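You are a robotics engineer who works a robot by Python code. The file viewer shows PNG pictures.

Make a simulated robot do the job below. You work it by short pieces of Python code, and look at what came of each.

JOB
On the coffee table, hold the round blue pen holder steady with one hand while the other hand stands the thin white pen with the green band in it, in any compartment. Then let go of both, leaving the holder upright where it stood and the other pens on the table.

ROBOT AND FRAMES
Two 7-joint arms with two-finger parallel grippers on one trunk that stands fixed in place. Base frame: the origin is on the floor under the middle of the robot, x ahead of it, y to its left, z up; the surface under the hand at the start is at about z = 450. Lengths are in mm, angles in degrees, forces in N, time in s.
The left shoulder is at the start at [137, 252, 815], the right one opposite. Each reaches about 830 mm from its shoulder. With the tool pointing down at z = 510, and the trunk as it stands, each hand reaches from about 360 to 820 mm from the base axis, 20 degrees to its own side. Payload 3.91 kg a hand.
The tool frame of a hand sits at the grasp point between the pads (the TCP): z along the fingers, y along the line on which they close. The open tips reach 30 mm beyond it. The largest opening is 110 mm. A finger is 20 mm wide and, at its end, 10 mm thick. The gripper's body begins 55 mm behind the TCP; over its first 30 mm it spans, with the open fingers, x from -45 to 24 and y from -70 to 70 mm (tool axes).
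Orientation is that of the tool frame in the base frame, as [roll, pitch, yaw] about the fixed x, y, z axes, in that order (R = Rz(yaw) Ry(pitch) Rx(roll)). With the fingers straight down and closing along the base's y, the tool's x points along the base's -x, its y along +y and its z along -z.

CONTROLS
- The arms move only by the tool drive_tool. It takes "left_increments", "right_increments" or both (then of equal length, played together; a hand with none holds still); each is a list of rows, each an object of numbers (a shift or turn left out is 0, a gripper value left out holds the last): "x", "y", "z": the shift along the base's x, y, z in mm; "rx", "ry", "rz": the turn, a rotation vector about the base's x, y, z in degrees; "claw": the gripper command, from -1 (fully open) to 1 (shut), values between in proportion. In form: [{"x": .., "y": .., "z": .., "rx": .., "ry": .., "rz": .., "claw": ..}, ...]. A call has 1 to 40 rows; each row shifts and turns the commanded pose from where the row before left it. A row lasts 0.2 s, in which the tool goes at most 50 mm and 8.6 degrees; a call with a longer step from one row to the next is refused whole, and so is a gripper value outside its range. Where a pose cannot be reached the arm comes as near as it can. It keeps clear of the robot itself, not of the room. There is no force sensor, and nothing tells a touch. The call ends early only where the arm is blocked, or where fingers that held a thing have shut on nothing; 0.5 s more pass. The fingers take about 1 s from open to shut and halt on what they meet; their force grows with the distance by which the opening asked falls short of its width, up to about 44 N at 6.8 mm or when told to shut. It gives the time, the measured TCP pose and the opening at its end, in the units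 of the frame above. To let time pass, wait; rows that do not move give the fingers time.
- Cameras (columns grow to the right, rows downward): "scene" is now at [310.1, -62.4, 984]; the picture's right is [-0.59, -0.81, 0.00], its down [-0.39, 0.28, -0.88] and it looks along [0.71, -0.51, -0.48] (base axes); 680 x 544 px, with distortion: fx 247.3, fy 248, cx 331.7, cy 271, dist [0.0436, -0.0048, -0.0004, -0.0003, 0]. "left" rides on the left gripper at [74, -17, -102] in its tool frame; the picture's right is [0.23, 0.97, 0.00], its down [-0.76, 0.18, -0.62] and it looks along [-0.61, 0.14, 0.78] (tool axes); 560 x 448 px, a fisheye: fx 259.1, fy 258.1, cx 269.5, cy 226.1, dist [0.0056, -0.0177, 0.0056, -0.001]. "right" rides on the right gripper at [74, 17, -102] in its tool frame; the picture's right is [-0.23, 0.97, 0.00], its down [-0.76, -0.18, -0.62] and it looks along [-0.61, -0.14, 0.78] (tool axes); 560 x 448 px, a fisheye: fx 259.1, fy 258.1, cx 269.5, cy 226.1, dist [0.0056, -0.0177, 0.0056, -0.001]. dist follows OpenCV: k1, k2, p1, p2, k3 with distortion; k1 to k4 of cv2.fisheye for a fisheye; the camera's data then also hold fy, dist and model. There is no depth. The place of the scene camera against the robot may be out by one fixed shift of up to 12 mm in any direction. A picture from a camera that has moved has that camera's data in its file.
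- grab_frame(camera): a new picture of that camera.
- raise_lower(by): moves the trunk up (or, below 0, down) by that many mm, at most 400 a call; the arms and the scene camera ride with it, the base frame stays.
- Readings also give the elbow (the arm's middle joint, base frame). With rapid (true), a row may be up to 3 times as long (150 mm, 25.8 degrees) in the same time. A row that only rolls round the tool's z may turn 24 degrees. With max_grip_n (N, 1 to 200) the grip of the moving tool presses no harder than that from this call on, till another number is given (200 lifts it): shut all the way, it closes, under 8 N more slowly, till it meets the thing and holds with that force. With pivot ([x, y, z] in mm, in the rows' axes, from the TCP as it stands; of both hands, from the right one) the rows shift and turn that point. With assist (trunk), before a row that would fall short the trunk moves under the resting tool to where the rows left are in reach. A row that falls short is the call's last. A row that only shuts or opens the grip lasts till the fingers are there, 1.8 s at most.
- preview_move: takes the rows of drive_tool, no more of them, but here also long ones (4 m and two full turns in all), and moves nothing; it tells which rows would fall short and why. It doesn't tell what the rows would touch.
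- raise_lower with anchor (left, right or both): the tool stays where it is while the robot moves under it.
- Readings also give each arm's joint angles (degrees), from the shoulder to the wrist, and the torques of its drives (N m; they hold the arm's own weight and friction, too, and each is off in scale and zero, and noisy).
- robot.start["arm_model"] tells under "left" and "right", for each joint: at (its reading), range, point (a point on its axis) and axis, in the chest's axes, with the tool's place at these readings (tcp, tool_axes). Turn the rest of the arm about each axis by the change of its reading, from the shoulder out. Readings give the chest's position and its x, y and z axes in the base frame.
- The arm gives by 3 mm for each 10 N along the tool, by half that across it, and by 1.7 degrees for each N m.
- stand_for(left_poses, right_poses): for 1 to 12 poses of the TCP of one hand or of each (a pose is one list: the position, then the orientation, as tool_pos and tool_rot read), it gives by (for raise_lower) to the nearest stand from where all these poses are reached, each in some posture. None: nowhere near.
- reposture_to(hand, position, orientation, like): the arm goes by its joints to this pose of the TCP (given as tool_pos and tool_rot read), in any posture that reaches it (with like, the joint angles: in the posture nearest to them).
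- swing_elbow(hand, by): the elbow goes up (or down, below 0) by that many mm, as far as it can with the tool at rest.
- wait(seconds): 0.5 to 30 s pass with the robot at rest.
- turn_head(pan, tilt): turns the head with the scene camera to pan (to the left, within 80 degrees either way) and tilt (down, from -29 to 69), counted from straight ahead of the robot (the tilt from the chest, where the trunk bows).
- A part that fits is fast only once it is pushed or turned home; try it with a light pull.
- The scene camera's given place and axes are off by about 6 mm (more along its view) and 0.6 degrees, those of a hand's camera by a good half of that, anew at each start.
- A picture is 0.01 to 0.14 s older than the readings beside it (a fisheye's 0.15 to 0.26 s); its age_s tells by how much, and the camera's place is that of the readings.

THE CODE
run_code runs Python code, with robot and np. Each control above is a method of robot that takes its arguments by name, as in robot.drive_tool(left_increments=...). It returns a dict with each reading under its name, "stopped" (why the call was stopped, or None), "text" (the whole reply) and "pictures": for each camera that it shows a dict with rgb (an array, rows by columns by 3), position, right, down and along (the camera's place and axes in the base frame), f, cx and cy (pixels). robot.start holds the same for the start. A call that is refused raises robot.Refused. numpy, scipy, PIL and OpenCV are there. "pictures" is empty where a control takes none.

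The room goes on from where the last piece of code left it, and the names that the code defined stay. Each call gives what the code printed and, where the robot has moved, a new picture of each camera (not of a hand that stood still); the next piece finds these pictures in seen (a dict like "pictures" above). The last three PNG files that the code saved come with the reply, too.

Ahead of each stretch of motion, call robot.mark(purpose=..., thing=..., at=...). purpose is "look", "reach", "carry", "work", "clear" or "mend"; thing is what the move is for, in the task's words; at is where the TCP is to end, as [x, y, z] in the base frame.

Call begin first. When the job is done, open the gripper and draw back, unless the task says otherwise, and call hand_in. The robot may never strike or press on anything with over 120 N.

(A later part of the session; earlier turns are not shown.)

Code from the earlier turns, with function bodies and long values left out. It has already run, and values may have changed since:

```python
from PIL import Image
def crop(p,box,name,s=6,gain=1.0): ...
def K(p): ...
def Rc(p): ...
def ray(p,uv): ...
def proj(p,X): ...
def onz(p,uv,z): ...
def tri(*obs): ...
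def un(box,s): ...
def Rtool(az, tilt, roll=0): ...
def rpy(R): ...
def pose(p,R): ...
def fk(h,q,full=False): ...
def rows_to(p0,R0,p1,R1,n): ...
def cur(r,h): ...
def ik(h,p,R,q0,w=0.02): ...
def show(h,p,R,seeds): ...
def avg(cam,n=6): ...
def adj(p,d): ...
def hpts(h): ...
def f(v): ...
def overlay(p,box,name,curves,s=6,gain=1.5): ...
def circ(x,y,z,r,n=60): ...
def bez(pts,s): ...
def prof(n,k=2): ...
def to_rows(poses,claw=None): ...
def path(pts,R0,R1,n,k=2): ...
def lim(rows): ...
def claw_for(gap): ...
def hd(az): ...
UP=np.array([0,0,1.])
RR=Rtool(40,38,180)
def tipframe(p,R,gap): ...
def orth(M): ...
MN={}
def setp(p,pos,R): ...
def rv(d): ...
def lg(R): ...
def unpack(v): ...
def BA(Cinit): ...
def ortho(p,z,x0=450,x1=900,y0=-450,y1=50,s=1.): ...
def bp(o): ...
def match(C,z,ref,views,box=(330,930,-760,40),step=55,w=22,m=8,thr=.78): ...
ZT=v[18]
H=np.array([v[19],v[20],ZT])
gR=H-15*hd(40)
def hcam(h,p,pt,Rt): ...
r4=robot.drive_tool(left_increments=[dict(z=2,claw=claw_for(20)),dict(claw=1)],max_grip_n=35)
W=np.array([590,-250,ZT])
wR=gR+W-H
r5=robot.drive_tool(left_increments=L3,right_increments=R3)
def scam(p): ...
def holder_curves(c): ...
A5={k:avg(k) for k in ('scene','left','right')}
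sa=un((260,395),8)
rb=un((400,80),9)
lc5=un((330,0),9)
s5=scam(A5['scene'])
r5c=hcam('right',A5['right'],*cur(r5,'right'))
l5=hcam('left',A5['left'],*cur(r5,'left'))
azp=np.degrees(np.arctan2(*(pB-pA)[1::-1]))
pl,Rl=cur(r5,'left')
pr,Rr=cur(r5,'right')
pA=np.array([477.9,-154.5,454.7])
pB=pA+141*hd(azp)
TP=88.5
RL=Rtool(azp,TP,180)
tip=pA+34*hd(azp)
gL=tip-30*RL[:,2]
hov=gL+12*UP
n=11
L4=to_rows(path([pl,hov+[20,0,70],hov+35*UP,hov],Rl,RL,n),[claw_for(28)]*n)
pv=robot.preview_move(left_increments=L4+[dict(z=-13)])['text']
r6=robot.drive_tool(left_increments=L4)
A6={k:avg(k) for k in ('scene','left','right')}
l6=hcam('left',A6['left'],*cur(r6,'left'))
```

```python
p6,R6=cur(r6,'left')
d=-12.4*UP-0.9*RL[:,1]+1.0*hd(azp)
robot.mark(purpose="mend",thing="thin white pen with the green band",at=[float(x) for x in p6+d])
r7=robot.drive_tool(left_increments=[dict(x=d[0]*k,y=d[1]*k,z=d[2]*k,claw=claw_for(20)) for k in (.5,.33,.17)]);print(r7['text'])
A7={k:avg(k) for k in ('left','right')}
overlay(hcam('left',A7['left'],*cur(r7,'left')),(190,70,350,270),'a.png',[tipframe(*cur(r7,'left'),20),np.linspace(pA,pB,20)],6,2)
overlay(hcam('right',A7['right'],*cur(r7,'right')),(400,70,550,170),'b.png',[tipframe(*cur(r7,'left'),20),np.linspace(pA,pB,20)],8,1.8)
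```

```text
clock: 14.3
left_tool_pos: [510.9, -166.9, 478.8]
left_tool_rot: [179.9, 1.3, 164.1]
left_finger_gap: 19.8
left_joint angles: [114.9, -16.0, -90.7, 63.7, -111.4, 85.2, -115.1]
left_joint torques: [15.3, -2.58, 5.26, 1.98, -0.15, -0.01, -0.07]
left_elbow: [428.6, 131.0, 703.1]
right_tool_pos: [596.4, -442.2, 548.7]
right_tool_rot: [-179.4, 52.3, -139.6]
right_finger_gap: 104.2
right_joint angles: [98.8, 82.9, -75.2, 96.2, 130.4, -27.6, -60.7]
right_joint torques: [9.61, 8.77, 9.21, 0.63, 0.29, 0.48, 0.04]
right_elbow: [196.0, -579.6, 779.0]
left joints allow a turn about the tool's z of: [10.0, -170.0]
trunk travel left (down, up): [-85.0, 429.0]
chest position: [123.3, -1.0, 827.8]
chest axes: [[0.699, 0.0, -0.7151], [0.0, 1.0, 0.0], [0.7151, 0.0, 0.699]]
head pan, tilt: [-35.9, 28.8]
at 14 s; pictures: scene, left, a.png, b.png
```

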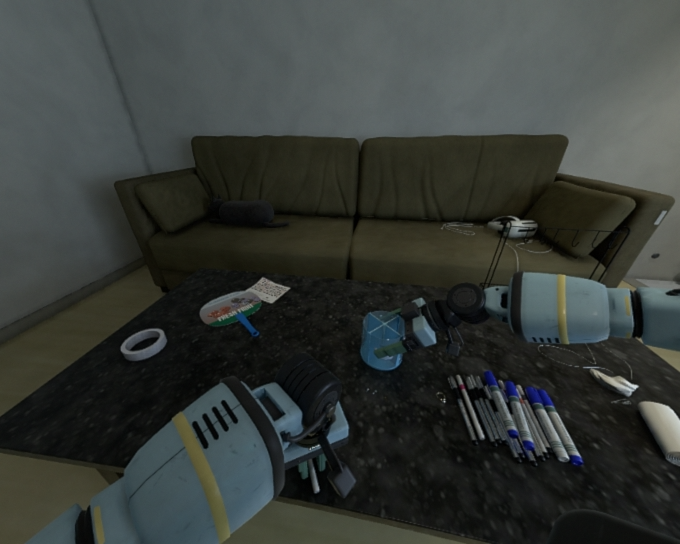

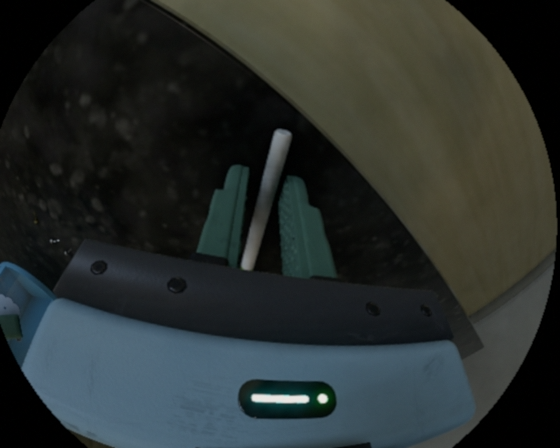

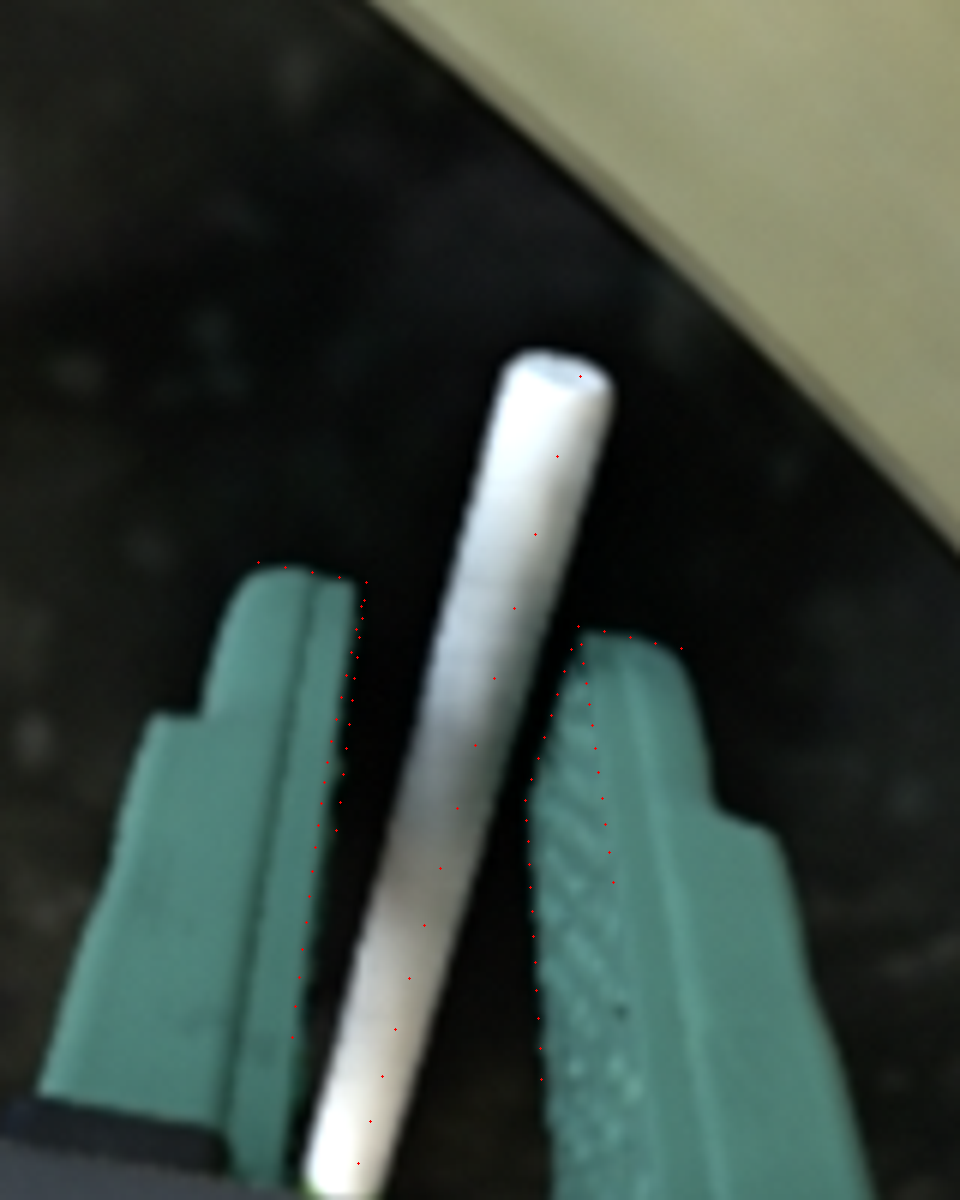

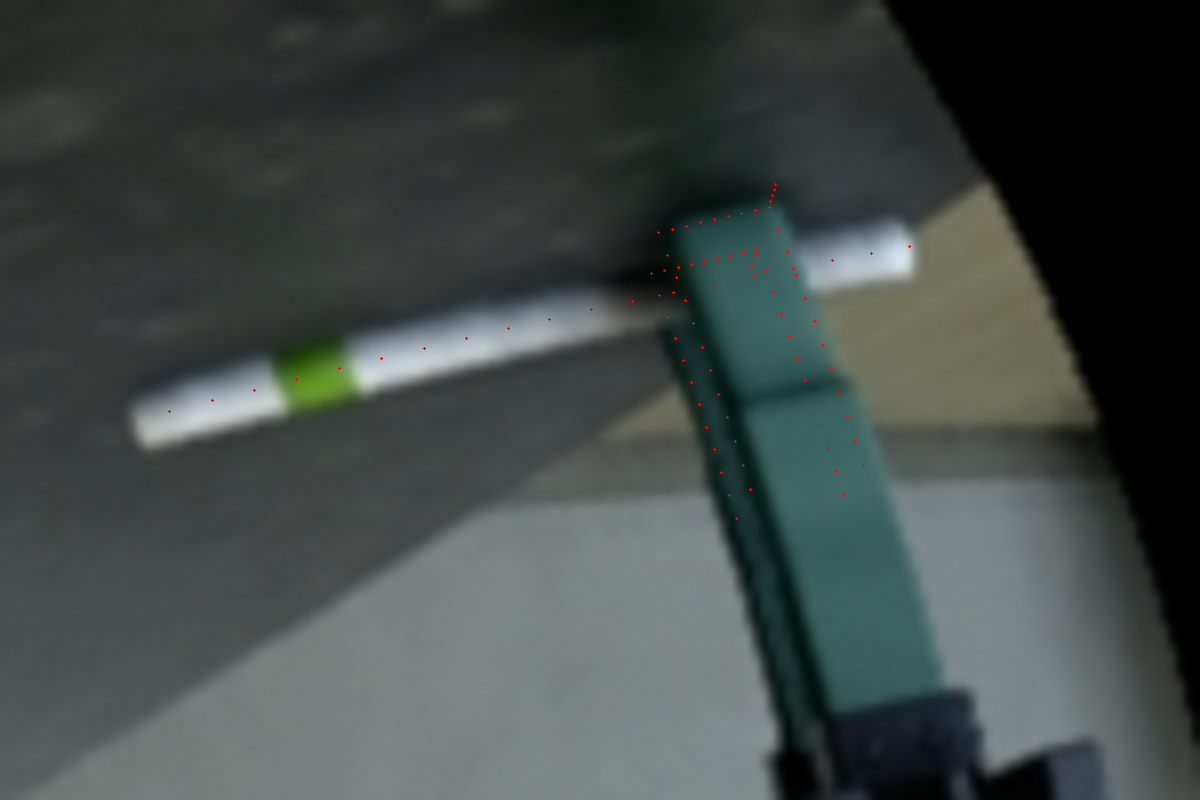

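```python
p7,R7=cur(r7,'left')
robot.mark(purpose="mend",thing="thin white pen with the green band",at=[float(x) for x in p7])
r8=robot.drive_tool(left_increments=[dict(claw=1)],max_grip_n=16)
print({k:r8[k] for k in r8 if k.startswith('left_') or k in('clock','stopped')})
A8={k:avg(k,3) for k in ('left','right')}
assert 7<r8['left_finger_gap']<11
g2=np.array([510.5,-165.6,479.4])
p9=g2+[30,-5,35];R9=Rtool(azp,TP-5,180)
L5=to_rows(path([g2,g2+25*UP,p9],RL,R9,6))
pv=robot.preview_move(left_increments=L5)['text'];print(pv);assert pv.startswith('every')
robot.mark(purpose="carry",thing="thin white pen with the green band",at=[float(x) for x in p9])
r9=robot.drive_tool(left_increments=L5)
print({k:r9[k] for k in r9 if k.startswith('left_') or k in('clock','stopped')})
A9={k:avg(k,3) for k in ('left','right')}
penT=[RL.T@(pA-g2),RL.T@(pB-g2)]
for q in penT:q[1]=0
print(penT)
def penpts(p,R): return np.linspace(p+R@penT[0],p+R@penT[1],20)
Image.fromarray(np.clip(np.hstack([A8['left']['rgb'][100:280,220:330],A9['left']['rgb'][100:280,220:330]])*1.8,0,255).astype(np.uint8)).resize((1100,900),Image.BICUBIC).save('a.png')
overlay(hcam('right',A9['right'],*cur(r9,'right')),(380,90,550,210),'b.png',[penpts(*cur(r9,'left'))],7,1.8)
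```

```text
{'stopped': None, 'clock': 15.4, 'left_tool_pos': [511.2, -167.0, 478.8], 'left_tool_rot': [179.9, 1.2, 164.2], 'left_finger_gap': 8.1, 'left_joint angles': [114.9, -16.0, -90.6, 63.4, -111.2, 85.2, -115.4], 'left_joint torques': [15.2, -2.14, 5.01, 1.44, -0.2, -0.02, -0.13], 'left_elbow': [426.8, 132.4, 703.9]}
every row is in reach
{'stopped': None, 'clock': 16.8, 'left_tool_pos': [529.3, -168.2, 509.5], 'left_tool_rot': [179.9, 5.3, 164.2], 'left_finger_gap': 8.0, 'left_joint angles': [118.2, -15.5, -89.7, 65.1, -112.2, 85.4, -114.5], 'left_joint torques': [17.51, -3.46, 6.62, 2.01, -0.06, -0.04, -0.1], 'left_elbow': [434.4, 132.8, 720.8]}
[array([35.03,  0.  , 23.79]), array([-105.92,    0.  ,   27.48])]
at 17 s; pictures: scene, left, a.png, b.png
```

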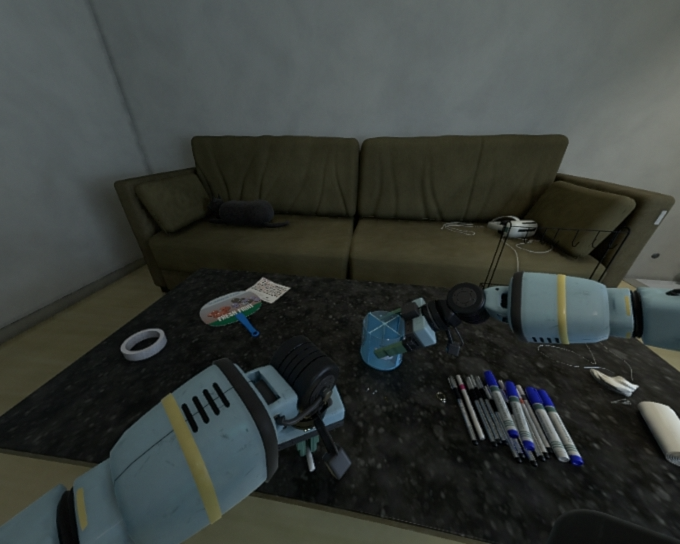

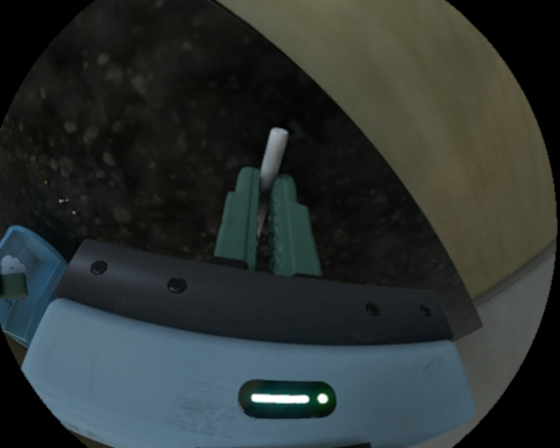

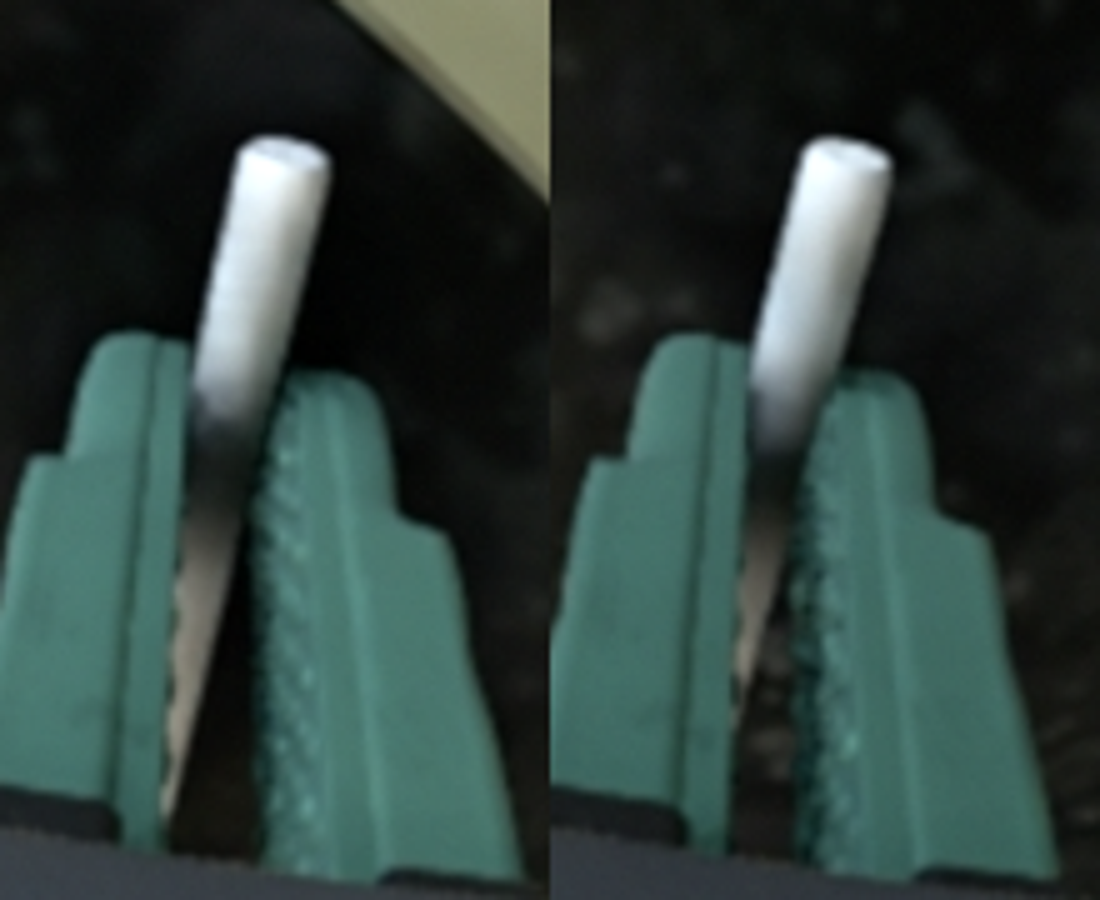

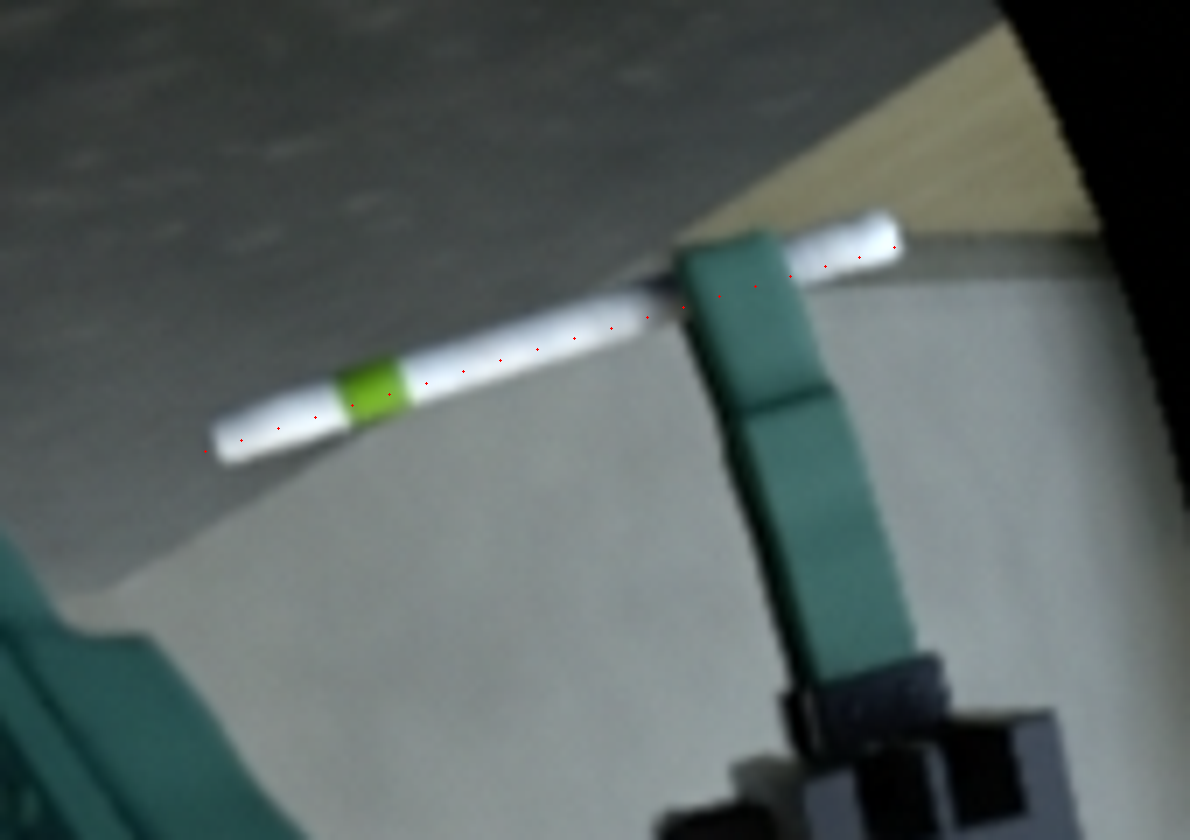

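```python
print(r9['text'])
g=robot.grab_frame(camera='left');print(g['text']);pc=g['pictures']['left']
Rn=Rc(pc)@MN['left'][1].T;print(pc['position']-Rn@MN['left'][0],rpy(Rn))
A9b=avg('left',3)
Image.fromarray(np.clip(np.hstack([A9['left']['rgb'][100:280,220:330],A9b['rgb'][100:280,220:330]])*1.8,0,255).astype(np.uint8)).resize((1100,900),Image.BICUBIC).save('a.png')
print(L5)
```

```text
clock: 16.8
left_tool_pos: [529.3, -168.2, 509.5]
left_tool_rot: [179.9, 5.3, 164.2]
left_finger_gap: 8.0
left_joint angles: [118.2, -15.5, -89.7, 65.1, -112.2, 85.4, -114.5]
left_joint torques: [17.51, -3.46, 6.62, 2.01, -0.06, -0.04, -0.1]
left_elbow: [434.4, 132.8, 720.8]
left hand out of reach, approached as far as the arm can: row 5 (row 5: the arm would meet the robot's body; short by 8.0 mm and 1.0 degrees)
right_tool_pos: [596.5, -442.2, 548.8]
right_tool_rot: [-179.4, 52.2, -139.6]
right_finger_gap: 104.2
right_joint angles: [98.8, 83.0, -75.2, 96.2, 130.4, -27.6, -60.7]
right_joint torques: [9.88, 8.6, 9.22, 0.54, 0.3, 0.47, 0.04]
right_elbow: [196.0, -579.6, 779.0]
left joints allow a turn about the tool's z of: [0.0, -150.0]
trunk travel left (down, up): [-85.0, 429.0]
chest position: [123.4, -1.0, 827.8]
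chest axes: [[0.6989, 0.0, -0.7153], [0.0, 1.0, 0.0], [0.7153, 0.0, 0.6989]]
head pan, tilt: [-35.9, 28.8]
taken
[ 527.67 -167.25  509.11] [np.float64(179.78767069410245), np.float64(5.281514498082137), np.float64(164.23286803394842)]
[{'x': 0.20833333333325754, 'y': -0.03472222222222854, 'z': 4.062499999999886, 'rx': -0.11435012760027169, 'ry': -0.40066839085322564, 'rz': -1.5896604438496937e-15}, {'x': 1.6666666666667425, 'y': -0.27777777777777146, 'z': 7.500000000000057, 'rx': -0.22870025520054346, 'ry': -0.8013367817064508, 'rz': 1.5896539462232978e-15}, {'x': 5.625, 'y': -0.9375, 'z': 9.687500000000057, 'rx': -0.3430503828008151, 'ry': -1.2020051725596772, 'rz': 6.600795777979125e-18}, {'x': 9.375, 'y': -1.5624999999999716, 'z': 7.8125, 'rx': -0.3430503828008149, 'ry': -1.2020051725596745, 'rz': -8.317002680253698e-16}, {'x': 8.333333333333371, 'y': -1.3888888888889142, 'z': 4.166666666666629, 'rx': -0.22870025520054366, 'ry': -0.8013367817064517, 'rz': 3.28666316291878e-15}, {'x': 4.791666666666629, 'y': -0.7986111111111143, 'z': 1.7708333333333712, 'rx': -0.11435012760027156, 'ry': -0.400668390853227, 'rz': -5.59251813727906e-15}]
at 17 s; pictures: a.png
```

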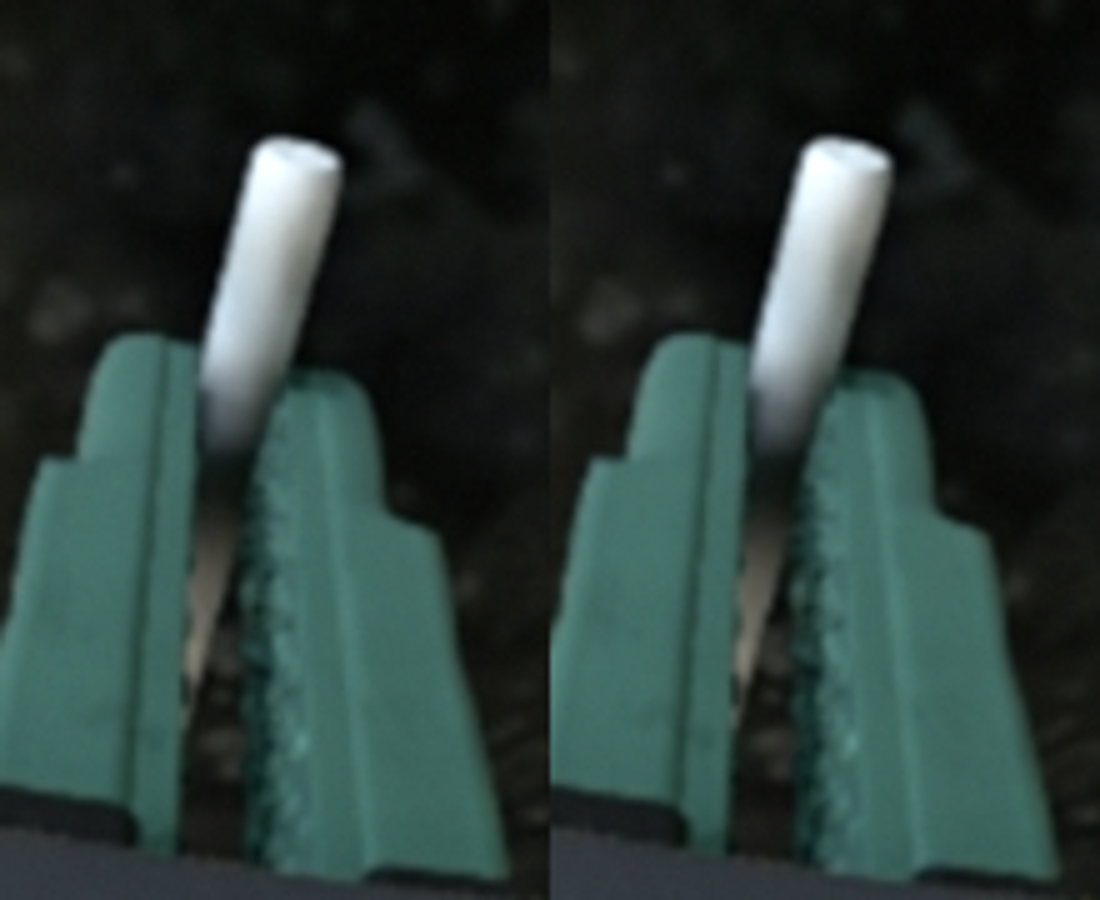

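```python
pl,Rl=cur(r9,'left');pr,Rr=cur(r9,'right')
pr4,Rr4=cur(r4,'right')           # right hand as it held the holder on its own spot
wR=pr4+(W-H)
ZT2=449.5;ZR2=ZT2+98.3
RI=Rtool(-75,90-TP,0)
tipT=W+29*hd(46);tipT[2]=ZR2+22;aboveL=tipT-RI@penT[1]
print(aboveL,RI@(penT[1]-penT[0]),lg(RI@Rl.T),np.linalg.norm(lg(RI@Rl.T)))
n=22
LP=path([pl,pl+[20,10,110],aboveL+[0,20,20],aboveL],Rl,RI,n)
m=15
RP=[(pr,Rr)]*4+path([pr,(pr+wR)/2+14*UP,wR+30*UP,wR],Rr,Rr4,m);RP+=[RP[-1]]*(n+1-len(RP))
L6,R6_=to_rows(LP),to_rows(RP);print(lim(L6),lim(R6_))
q=np.array(r9['left_joint angles'])
for (p,R),(qq,_) in zip(LP,RP):
    tip=p+R@penT[1];hc=qq+H-pr4;q,e=ik('left',p,R,q)
    print(tip.round(),'holder',hc.round(),'over rim %.0f'%(tip[2]-hc[2]-101),'cam',(p+R@MN['left'][0]).round(),q.round())
print(robot.preview_move(left_increments=L6+[dict(z=-112)],right_increments=R6_+[dict(z=0)])['text'])
```

```text
[ 603.75 -205.28  676.41] [  -0.    0. -141.] [-76.64  77.58  88.77] 140.61237043261
(np.float64(16.144416958713126), np.float64(7.030618521630527)) (np.float64(21.19084534575164), np.float64(0.015384615384625232))
[ 633. -198.  492.] holder [ 608. -435.  475.] over rim -84 cam [ 445. -162.  604.] [ 118.  -15.  -90.   65. -112.   85. -115.]
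[ 635. -195.  496.] holder [ 608. -435.  475.] over rim -80 cam [ 448. -162.  611.] [ 118.  -15.  -89.   66. -111.   85. -114.]
[ 637. -190.  503.] holder [ 608. -435.  475.] over rim -73 cam [ 454. -161.  626.] [ 119.  -13.  -87.   66. -108.   85. -112.]
[ 641. -183.  513.] holder [ 608. -435.  475.] over rim -63 cam [ 464. -159.  646.] [ 119.  -12.  -84.   67. -104.   84. -110.]
[ 644. -176.  522.] holder [ 608. -435.  475.] over rim -54 cam [ 475. -157.  665.] [ 120.  -10.  -82.   67. -101.   82. -107.]
[ 646. -171.  530.] holder [ 608. -428.  475.] over rim -46 cam [ 486. -155.  683.] [ 120.   -8.  -80.   67.  -97.   81. -105.]
[ 648. -167.  537.] holder [ 606. -414.  475.] over rim -39 cam [ 497. -152.  700.] [ 120.   -7.  -77.   67.  -94.   79. -102.]
[ 649. -164.  543.] holder [ 604. -393.  475.] over rim -33 cam [ 509. -149.  715.] [120.  -5. -75.  67. -91.  78. -99.]
[ 650. -162.  549.] holder [ 602. -372.  475.] over rim -27 cam [ 520. -146.  729.] [119.  -4. -73.  67. -89.  76. -96.]
[ 650. -161.  554.] holder [ 600. -352.  475.] over rim -22 cam [ 531. -143.  741.] [118.  -3. -70.  67. -87.  74. -93.]
[ 649. -162.  558.] holder [ 598. -334.  474.] over rim -17 cam [ 542. -139.  751.] [116.  -2. -68.  68. -85.  71. -90.]
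[ 648. -163.  562.] holder [ 597. -316.  473.] over rim -12 cam [ 552. -135.  760.] [115.  -1. -66.  69. -84.  69. -87.]
[ 646. -166.  565.] holder [ 595. -300.  472.] over rim -8 cam [ 561. -131.  767.] [114.  -1. -64.  70. -83.  65. -83.]
[ 644. -170.  567.] holder [ 594. -286.  469.] over rim -3 cam [ 569. -128.  773.] [112.   0. -63.  71. -82.  62. -79.]
[ 641. -174.  569.] holder [ 592. -274.  467.] over rim 2 cam [ 577. -124.  776.] [110.   1. -61.  72. -82.  58. -75.]
[ 637. -180.  571.] holder [ 591. -264.  463.] over rim 7 cam [ 583. -120.  778.] [107.   1. -59.  74. -83.  54. -71.]
[ 634. -186.  572.] holder [ 591. -256.  459.] over rim 12 cam [ 589. -117.  778.] [105.   1. -58.  75. -85.  50. -67.]
[ 630. -194.  573.] holder [ 590. -252.  453.] over rim 18 cam [ 593. -113.  777.] [102.   1. -56.  77. -87.  46. -62.]
[ 625. -202.  573.] holder [ 590. -250.  449.] over rim 22 cam [ 595. -111.  773.] [ 99.   1. -55.  79. -90.  42. -56.]
[ 620. -211.  572.] holder [ 590. -250.  447.] over rim 24 cam [ 596. -108.  768.] [ 97.   0. -54.  81. -94.  37. -50.]
[ 615. -220.  571.] holder [ 590. -250.  447.] over rim 23 cam [ 596. -106.  761.] [ 94.  -0. -54.  82. -99.  32. -43.]
[ 612. -226.  570.] holder [ 590. -250.  447.] over rim 22 cam [ 595. -105.  756.] [  92.   -1.  -53.   83. -103.   29.  -38.]
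[ 610. -229.  570.] holder [ 590. -250.  447.] over rim 22 cam [ 594. -104.  753.] [  90.   -1.  -53.   84. -106.   28.  -35.]
every row is in reach
at 17 s; pictures: scene
```

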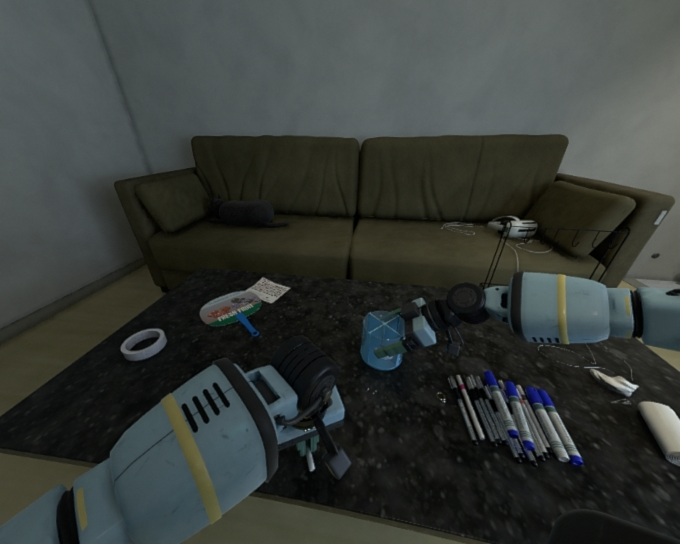

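```python
R6_[-5]['z']+=0.6
robot.mark(purpose="carry",thing="thin white pen with the green band, to above the round blue pen holder, which the right hand brings into reach and holds",at=[float(x) for x in aboveL])
r10=robot.drive_tool(left_increments=L6,right_increments=R6_);print(r10['text'],r10['stopped'])
A10={k:avg(k) for k in ('scene','left','right')}
hc=cur(r10,'right')[0]+H-pr4;print(hc,wR,aboveL)
pen=penpts(*cur(r10,'left'));print(pen[0],pen[-1])
overlay(scam(A10['scene']),(240,250,420,440),'a.png',holder_curves(hc)+[pen],5,1.5)
overlay(hcam('left',A10['left'],*cur(r10,'left')),(140,100,400,320),'b.png',holder_curves(hc)+[pen],4,1.8)
overlay(hcam('right',A10['right'],*cur(r10,'right')),(90,20,470,330),'c.png',holder_curves(hc)+[pen],3,1.5)
```

```text
clock: 22.4
left_tool_pos: [602.2, -205.3, 674.4]
left_tool_rot: [-172.6, -88.5, -82.5]
left_finger_gap: 8.0
left_joint angles: [86.8, -4.3, -47.4, 83.8, -108.5, 32.6, -38.2]
left_joint torques: [16.13, -4.87, 3.78, 6.46, 0.37, -0.82, -0.13]
left_elbow: [368.7, 206.4, 580.8]
right_tool_pos: [578.9, -257.1, 521.3]
right_tool_rot: [-179.3, 52.3, -139.7]
right_finger_gap: 104.2
right_joint angles: [97.3, 70.4, -78.4, 117.4, 48.1, -23.4, 22.8]
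right_joint torques: [9.04, 6.05, 6.58, 2.62, -0.12, 0.36, 0.02]
right_elbow: [250.2, -556.1, 733.2]
left joints allow a turn about the tool's z of: [220.0, -100.0]
right joints allow a turn about the tool's z of: [230.0, -280.0]
trunk travel left (down, up): [-85.0, 429.0]
chest position: [123.2, -1.0, 828.2]
chest axes: [[0.6992, 0.0, -0.7149], [0.0, 1.0, -0.0001], [0.7149, 0.0, 0.6992]]
head pan, tilt: [-35.9, 28.8] None
[ 590.86 -250.21  447.61] [ 578.04 -256.89  520.8 ] [ 603.75 -205.28  676.41]
[ 608.44 -229.19  708.8 ] [ 608.9 -229.1  567.8]
at 22 s; pictures: scene, right, left, a.png, b.png, c.png
```

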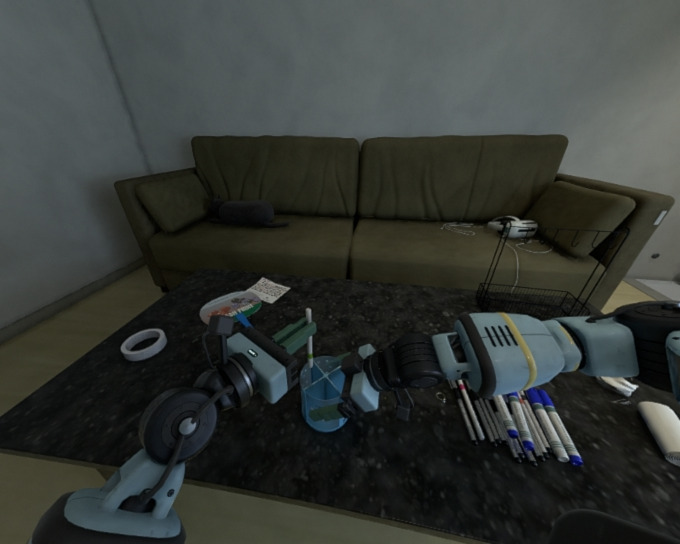

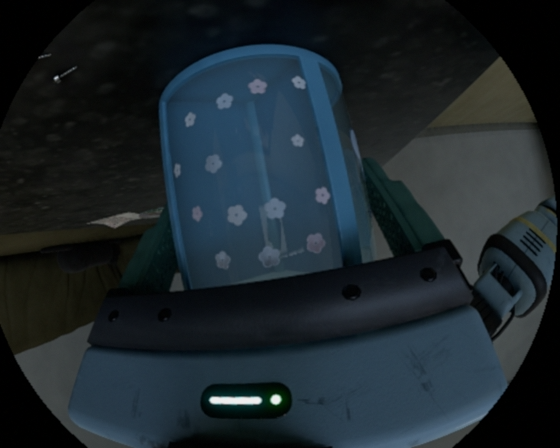

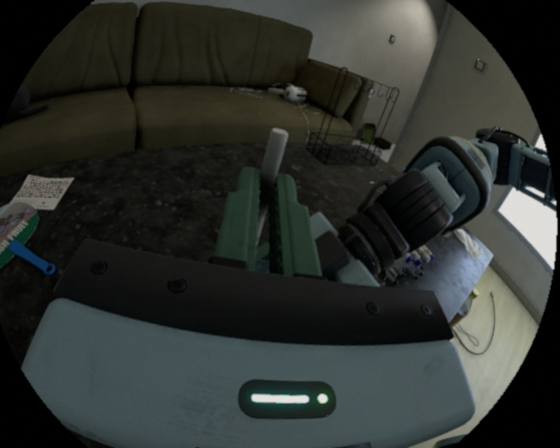

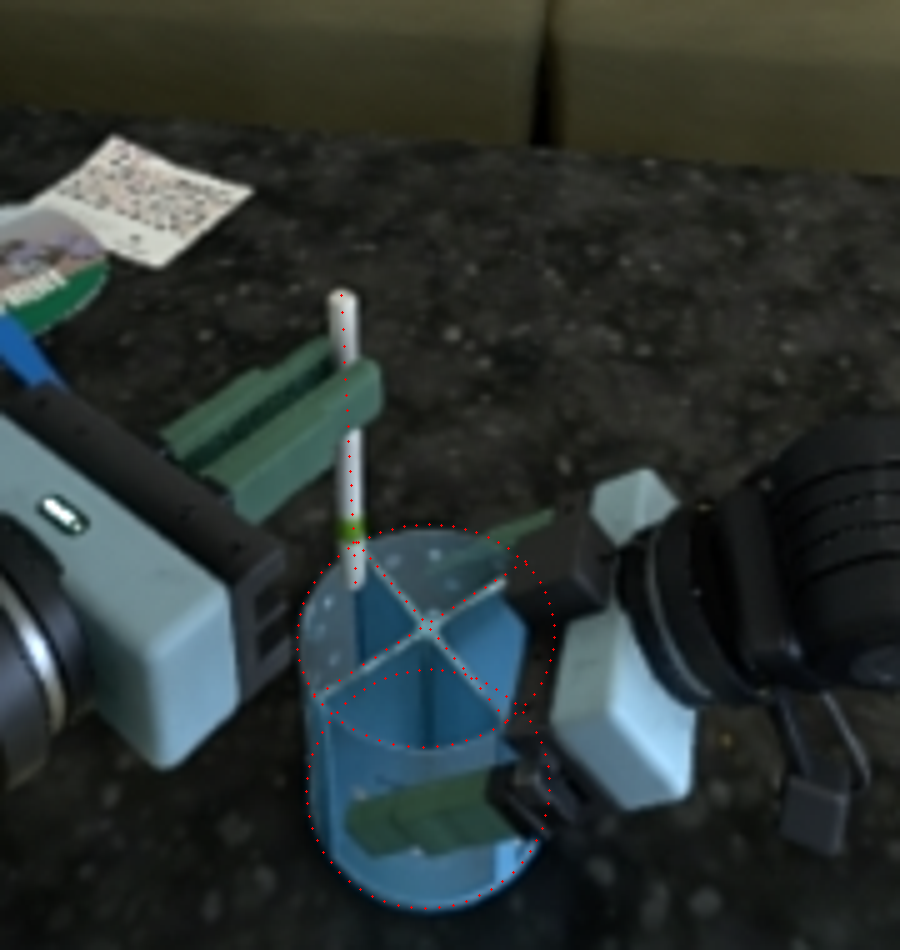

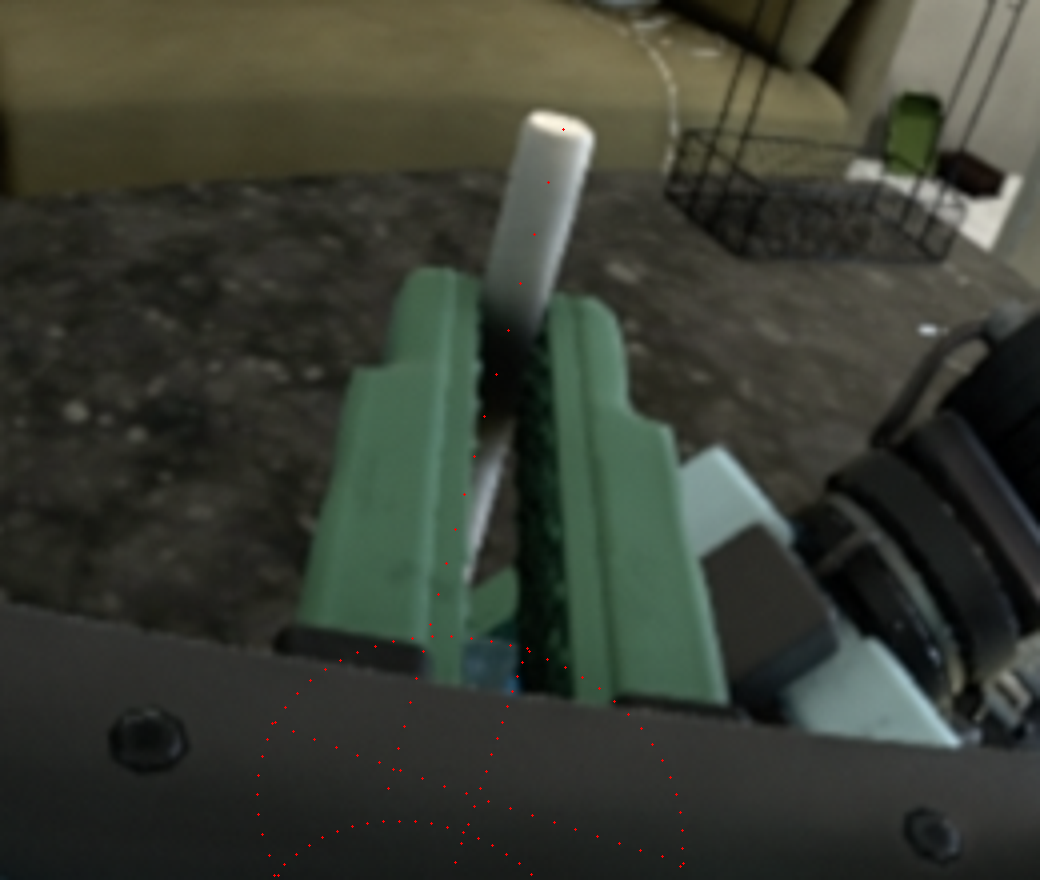

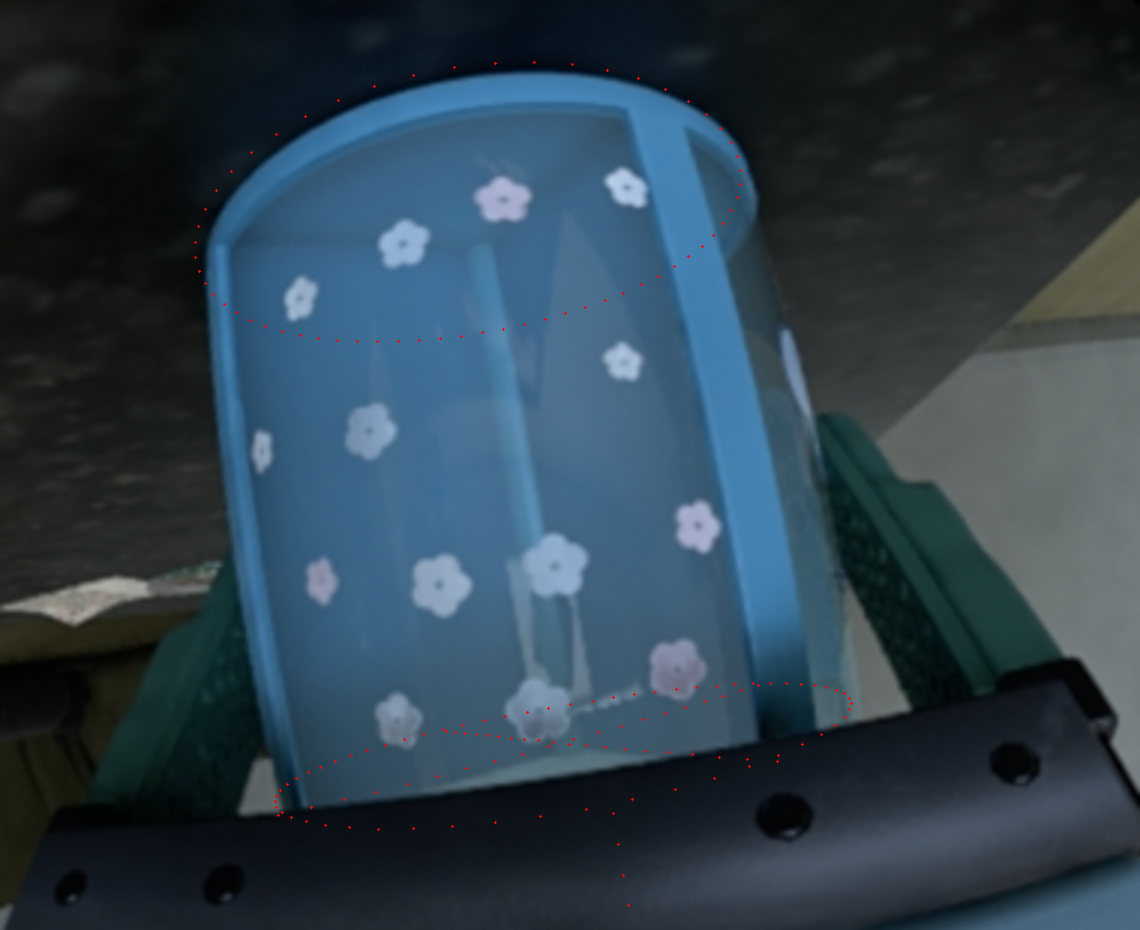

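```python
rc=hcam('right',A10['right'],*cur(r10,'right'));u=un((90,20),3)
p10,R10=cur(r10,'right')
axis=p10+R10@(RR.T@(H-gR));print('holder base centre in the right reading frame',axis)
o,d=ray(rc,u(481,243));t=((axis-o)[:2]@d[:2])/(d[:2]@d[:2]);print('floor',o+d*(t-2.5))
s10=scam(A10['scene']);u=un((240,250),5)
for nm,uv,xy in (('tip',u(357,584),pen[-1]),('cross',u(431,627),hc)):
    o,d=ray(s10,uv);t=((xy-o)[:2]@d[:2])/(d[:2]@d[:2]);print(nm,o+d*t)
print(onz(s10,u(357,584),568),onz(s10,u(431,627),547))
```

```text
holder base centre in the right reading frame [ 591.07 -247.68  449.08]
floor [ 589.45 -249.25  449.49]
tip [ 608.62 -229.61  566.37]
cross [ 589.71 -251.9   544.15]
[ 607.42 -228.93  568.  ] [ 587.84 -250.63  547.  ]
at 22 s; pictures: none, as the robot has not moved
```

```python
pl,Rl=cur(r10,'left');inL=pl+[1.5,1.0,-114.5]
L7=to_rows(path([pl,inL],Rl,Rl,10,3))
pv=robot.preview_move(left_increments=L7)['text'];print(pv);assert pv.startswith('every')
robot.mark(purpose="carry",thing="thin white pen with the green band, into the held round blue pen holder",at=[float(x) for x in inL])
r11=robot.drive_tool(left_increments=L7);print(r11['text'],inL)
A11={k:avg(k) for k in ('scene','left','right')}
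pen=penpts(*cur(r11,'left'));print(pen[0],pen[-1])
overlay(scam(A11['scene']),(250,320,400,450),'a.png',[pen],7,1.5)
```

```text
every row is in reach
clock: 25.4
left_tool_pos: [604.8, -203.0, 561.2]
left_tool_rot: [-173.4, -88.5, -81.7]
left_finger_gap: 8.0
left_joint angles: [78.4, -6.5, -45.6, 70.6, -88.1, 31.0, -71.4]
left_joint torques: [15.8, -5.86, 2.4, 7.49, 0.41, -0.41, -0.09]
left_elbow: [332.0, 193.3, 550.1]
right_tool_pos: [578.7, -257.0, 521.3]
right_tool_rot: [-179.3, 52.4, -139.7]
right_finger_gap: 104.2
right_joint angles: [97.2, 70.4, -78.3, 117.4, 48.0, -23.3, 22.8]
right_joint torques: [8.84, 5.91, 6.72, 2.28, -0.12, 0.41, 0.0]
right_elbow: [250.2, -556.1, 733.2]
left joints allow a turn about the tool's z of: [100.0, -350.0]
trunk travel left (down, up): [-85.0, 429.0]
chest position: [123.1, -1.0, 828.2]
chest axes: [[0.6993, 0.0, -0.7149], [0.0, 1.0, -0.0001], [0.7149, 0.0, 0.6993]]
head pan, tilt: [-35.9, 28.8] [ 603.7 -204.3  559.9]
[ 611.05 -226.89  595.6 ] [ 611.46 -226.81  454.6 ]
at 25 s; pictures: scene, left, a.png
```

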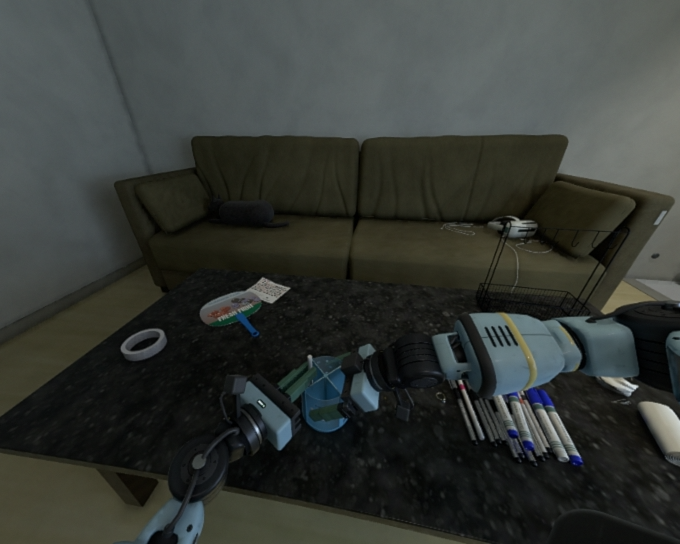

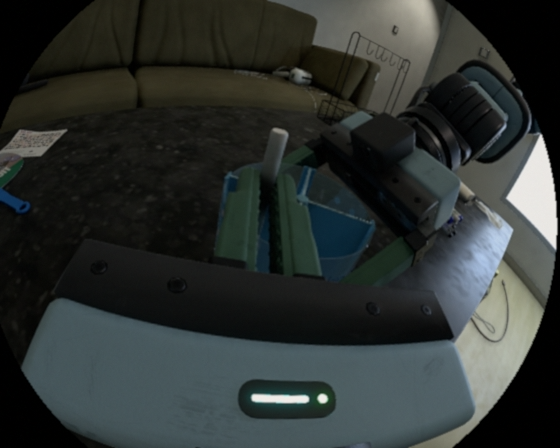

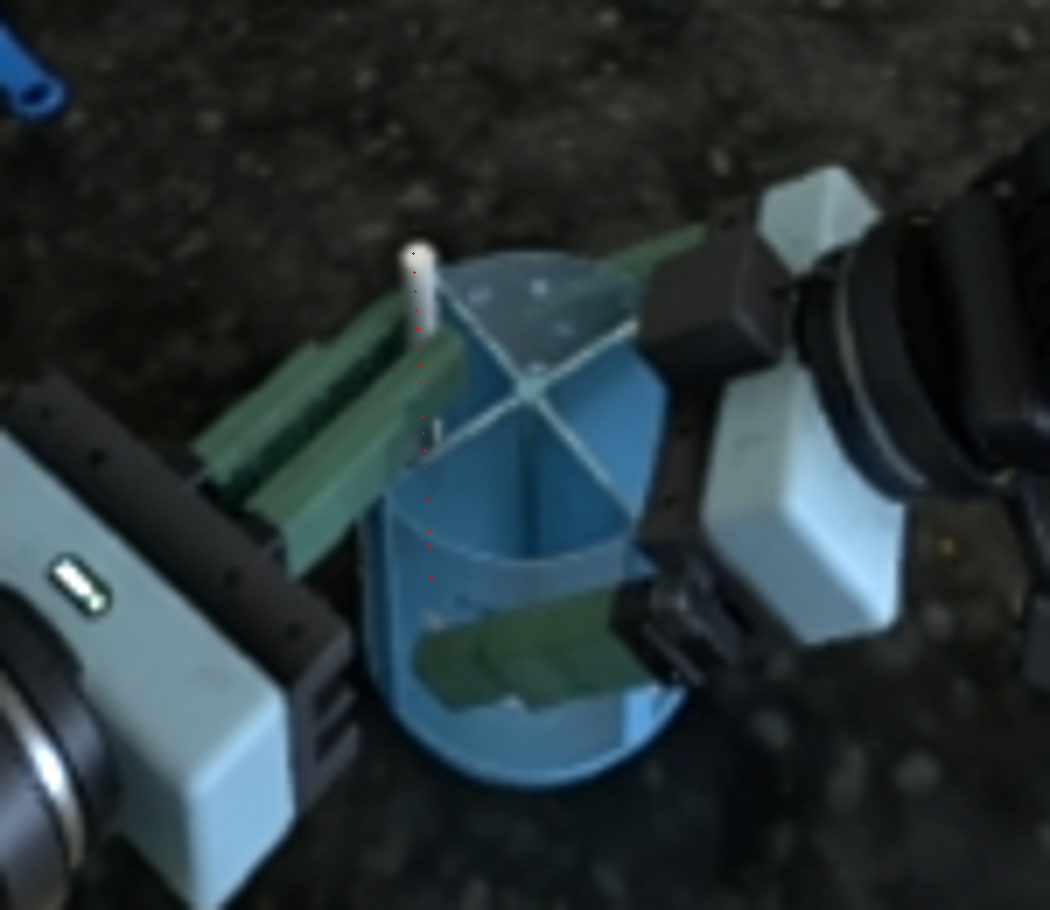

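```python
pl,Rl=cur(r11,'left');outL=pl-120*Rl[:,2]+90*UP
L8=[dict(claw=claw_for(40))]+to_rows(path([pl,pl-45*Rl[:,2]+25*UP,outL],Rl,Rl,7))
pv=robot.preview_move(left_increments=L8)['text'];print(pv);assert pv.startswith('every')
robot.mark(purpose="clear",thing="thin white pen with the green band",at=[float(x) for x in outL])
r12=robot.drive_tool(left_increments=L8);print(r12['text'])
A12={k:avg(k) for k in ('scene','left','right')}
crop(A12['scene'],(250,320,400,450),'a.png',7,1.5)
crop(A12['left'],(190,150,370,290),'b.png',6,1.6)
```

```text
every row is in reach
clock: 27.9
left_tool_pos: [575.2, -89.7, 653.6]
left_tool_rot: [-173.4, -88.5, -81.7]
left_finger_gap: 39.9
left_joint angles: [78.6, 13.7, -44.2, 102.5, -101.2, 34.8, -39.0]
left_joint torques: [14.36, -2.26, 4.56, 5.98, 0.42, -0.87, -0.15]
left_elbow: [335.8, 311.2, 549.2]
right_tool_pos: [578.6, -257.0, 521.3]
right_tool_rot: [-179.3, 52.4, -139.7]
right_finger_gap: 104.2
right_joint angles: [97.2, 70.4, -78.3, 117.4, 48.0, -23.3, 22.8]
right_joint torques: [9.07, 6.45, 6.78, 2.46, -0.11, 0.23, 0.01]
right_elbow: [250.2, -556.1, 733.2]
left joints allow a turn about the tool's z of: [220.0, -220.0]
trunk travel left (down, up): [-85.0, 429.0]
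chest position: [123.1, -1.0, 828.2]
chest axes: [[0.6993, 0.0, -0.7148], [0.0, 1.0, 0.0], [0.7148, 0.0, 0.6993]]
head pan, tilt: [-35.9, 28.8]
at 28 s; pictures: scene, left, a.png, b.png
```

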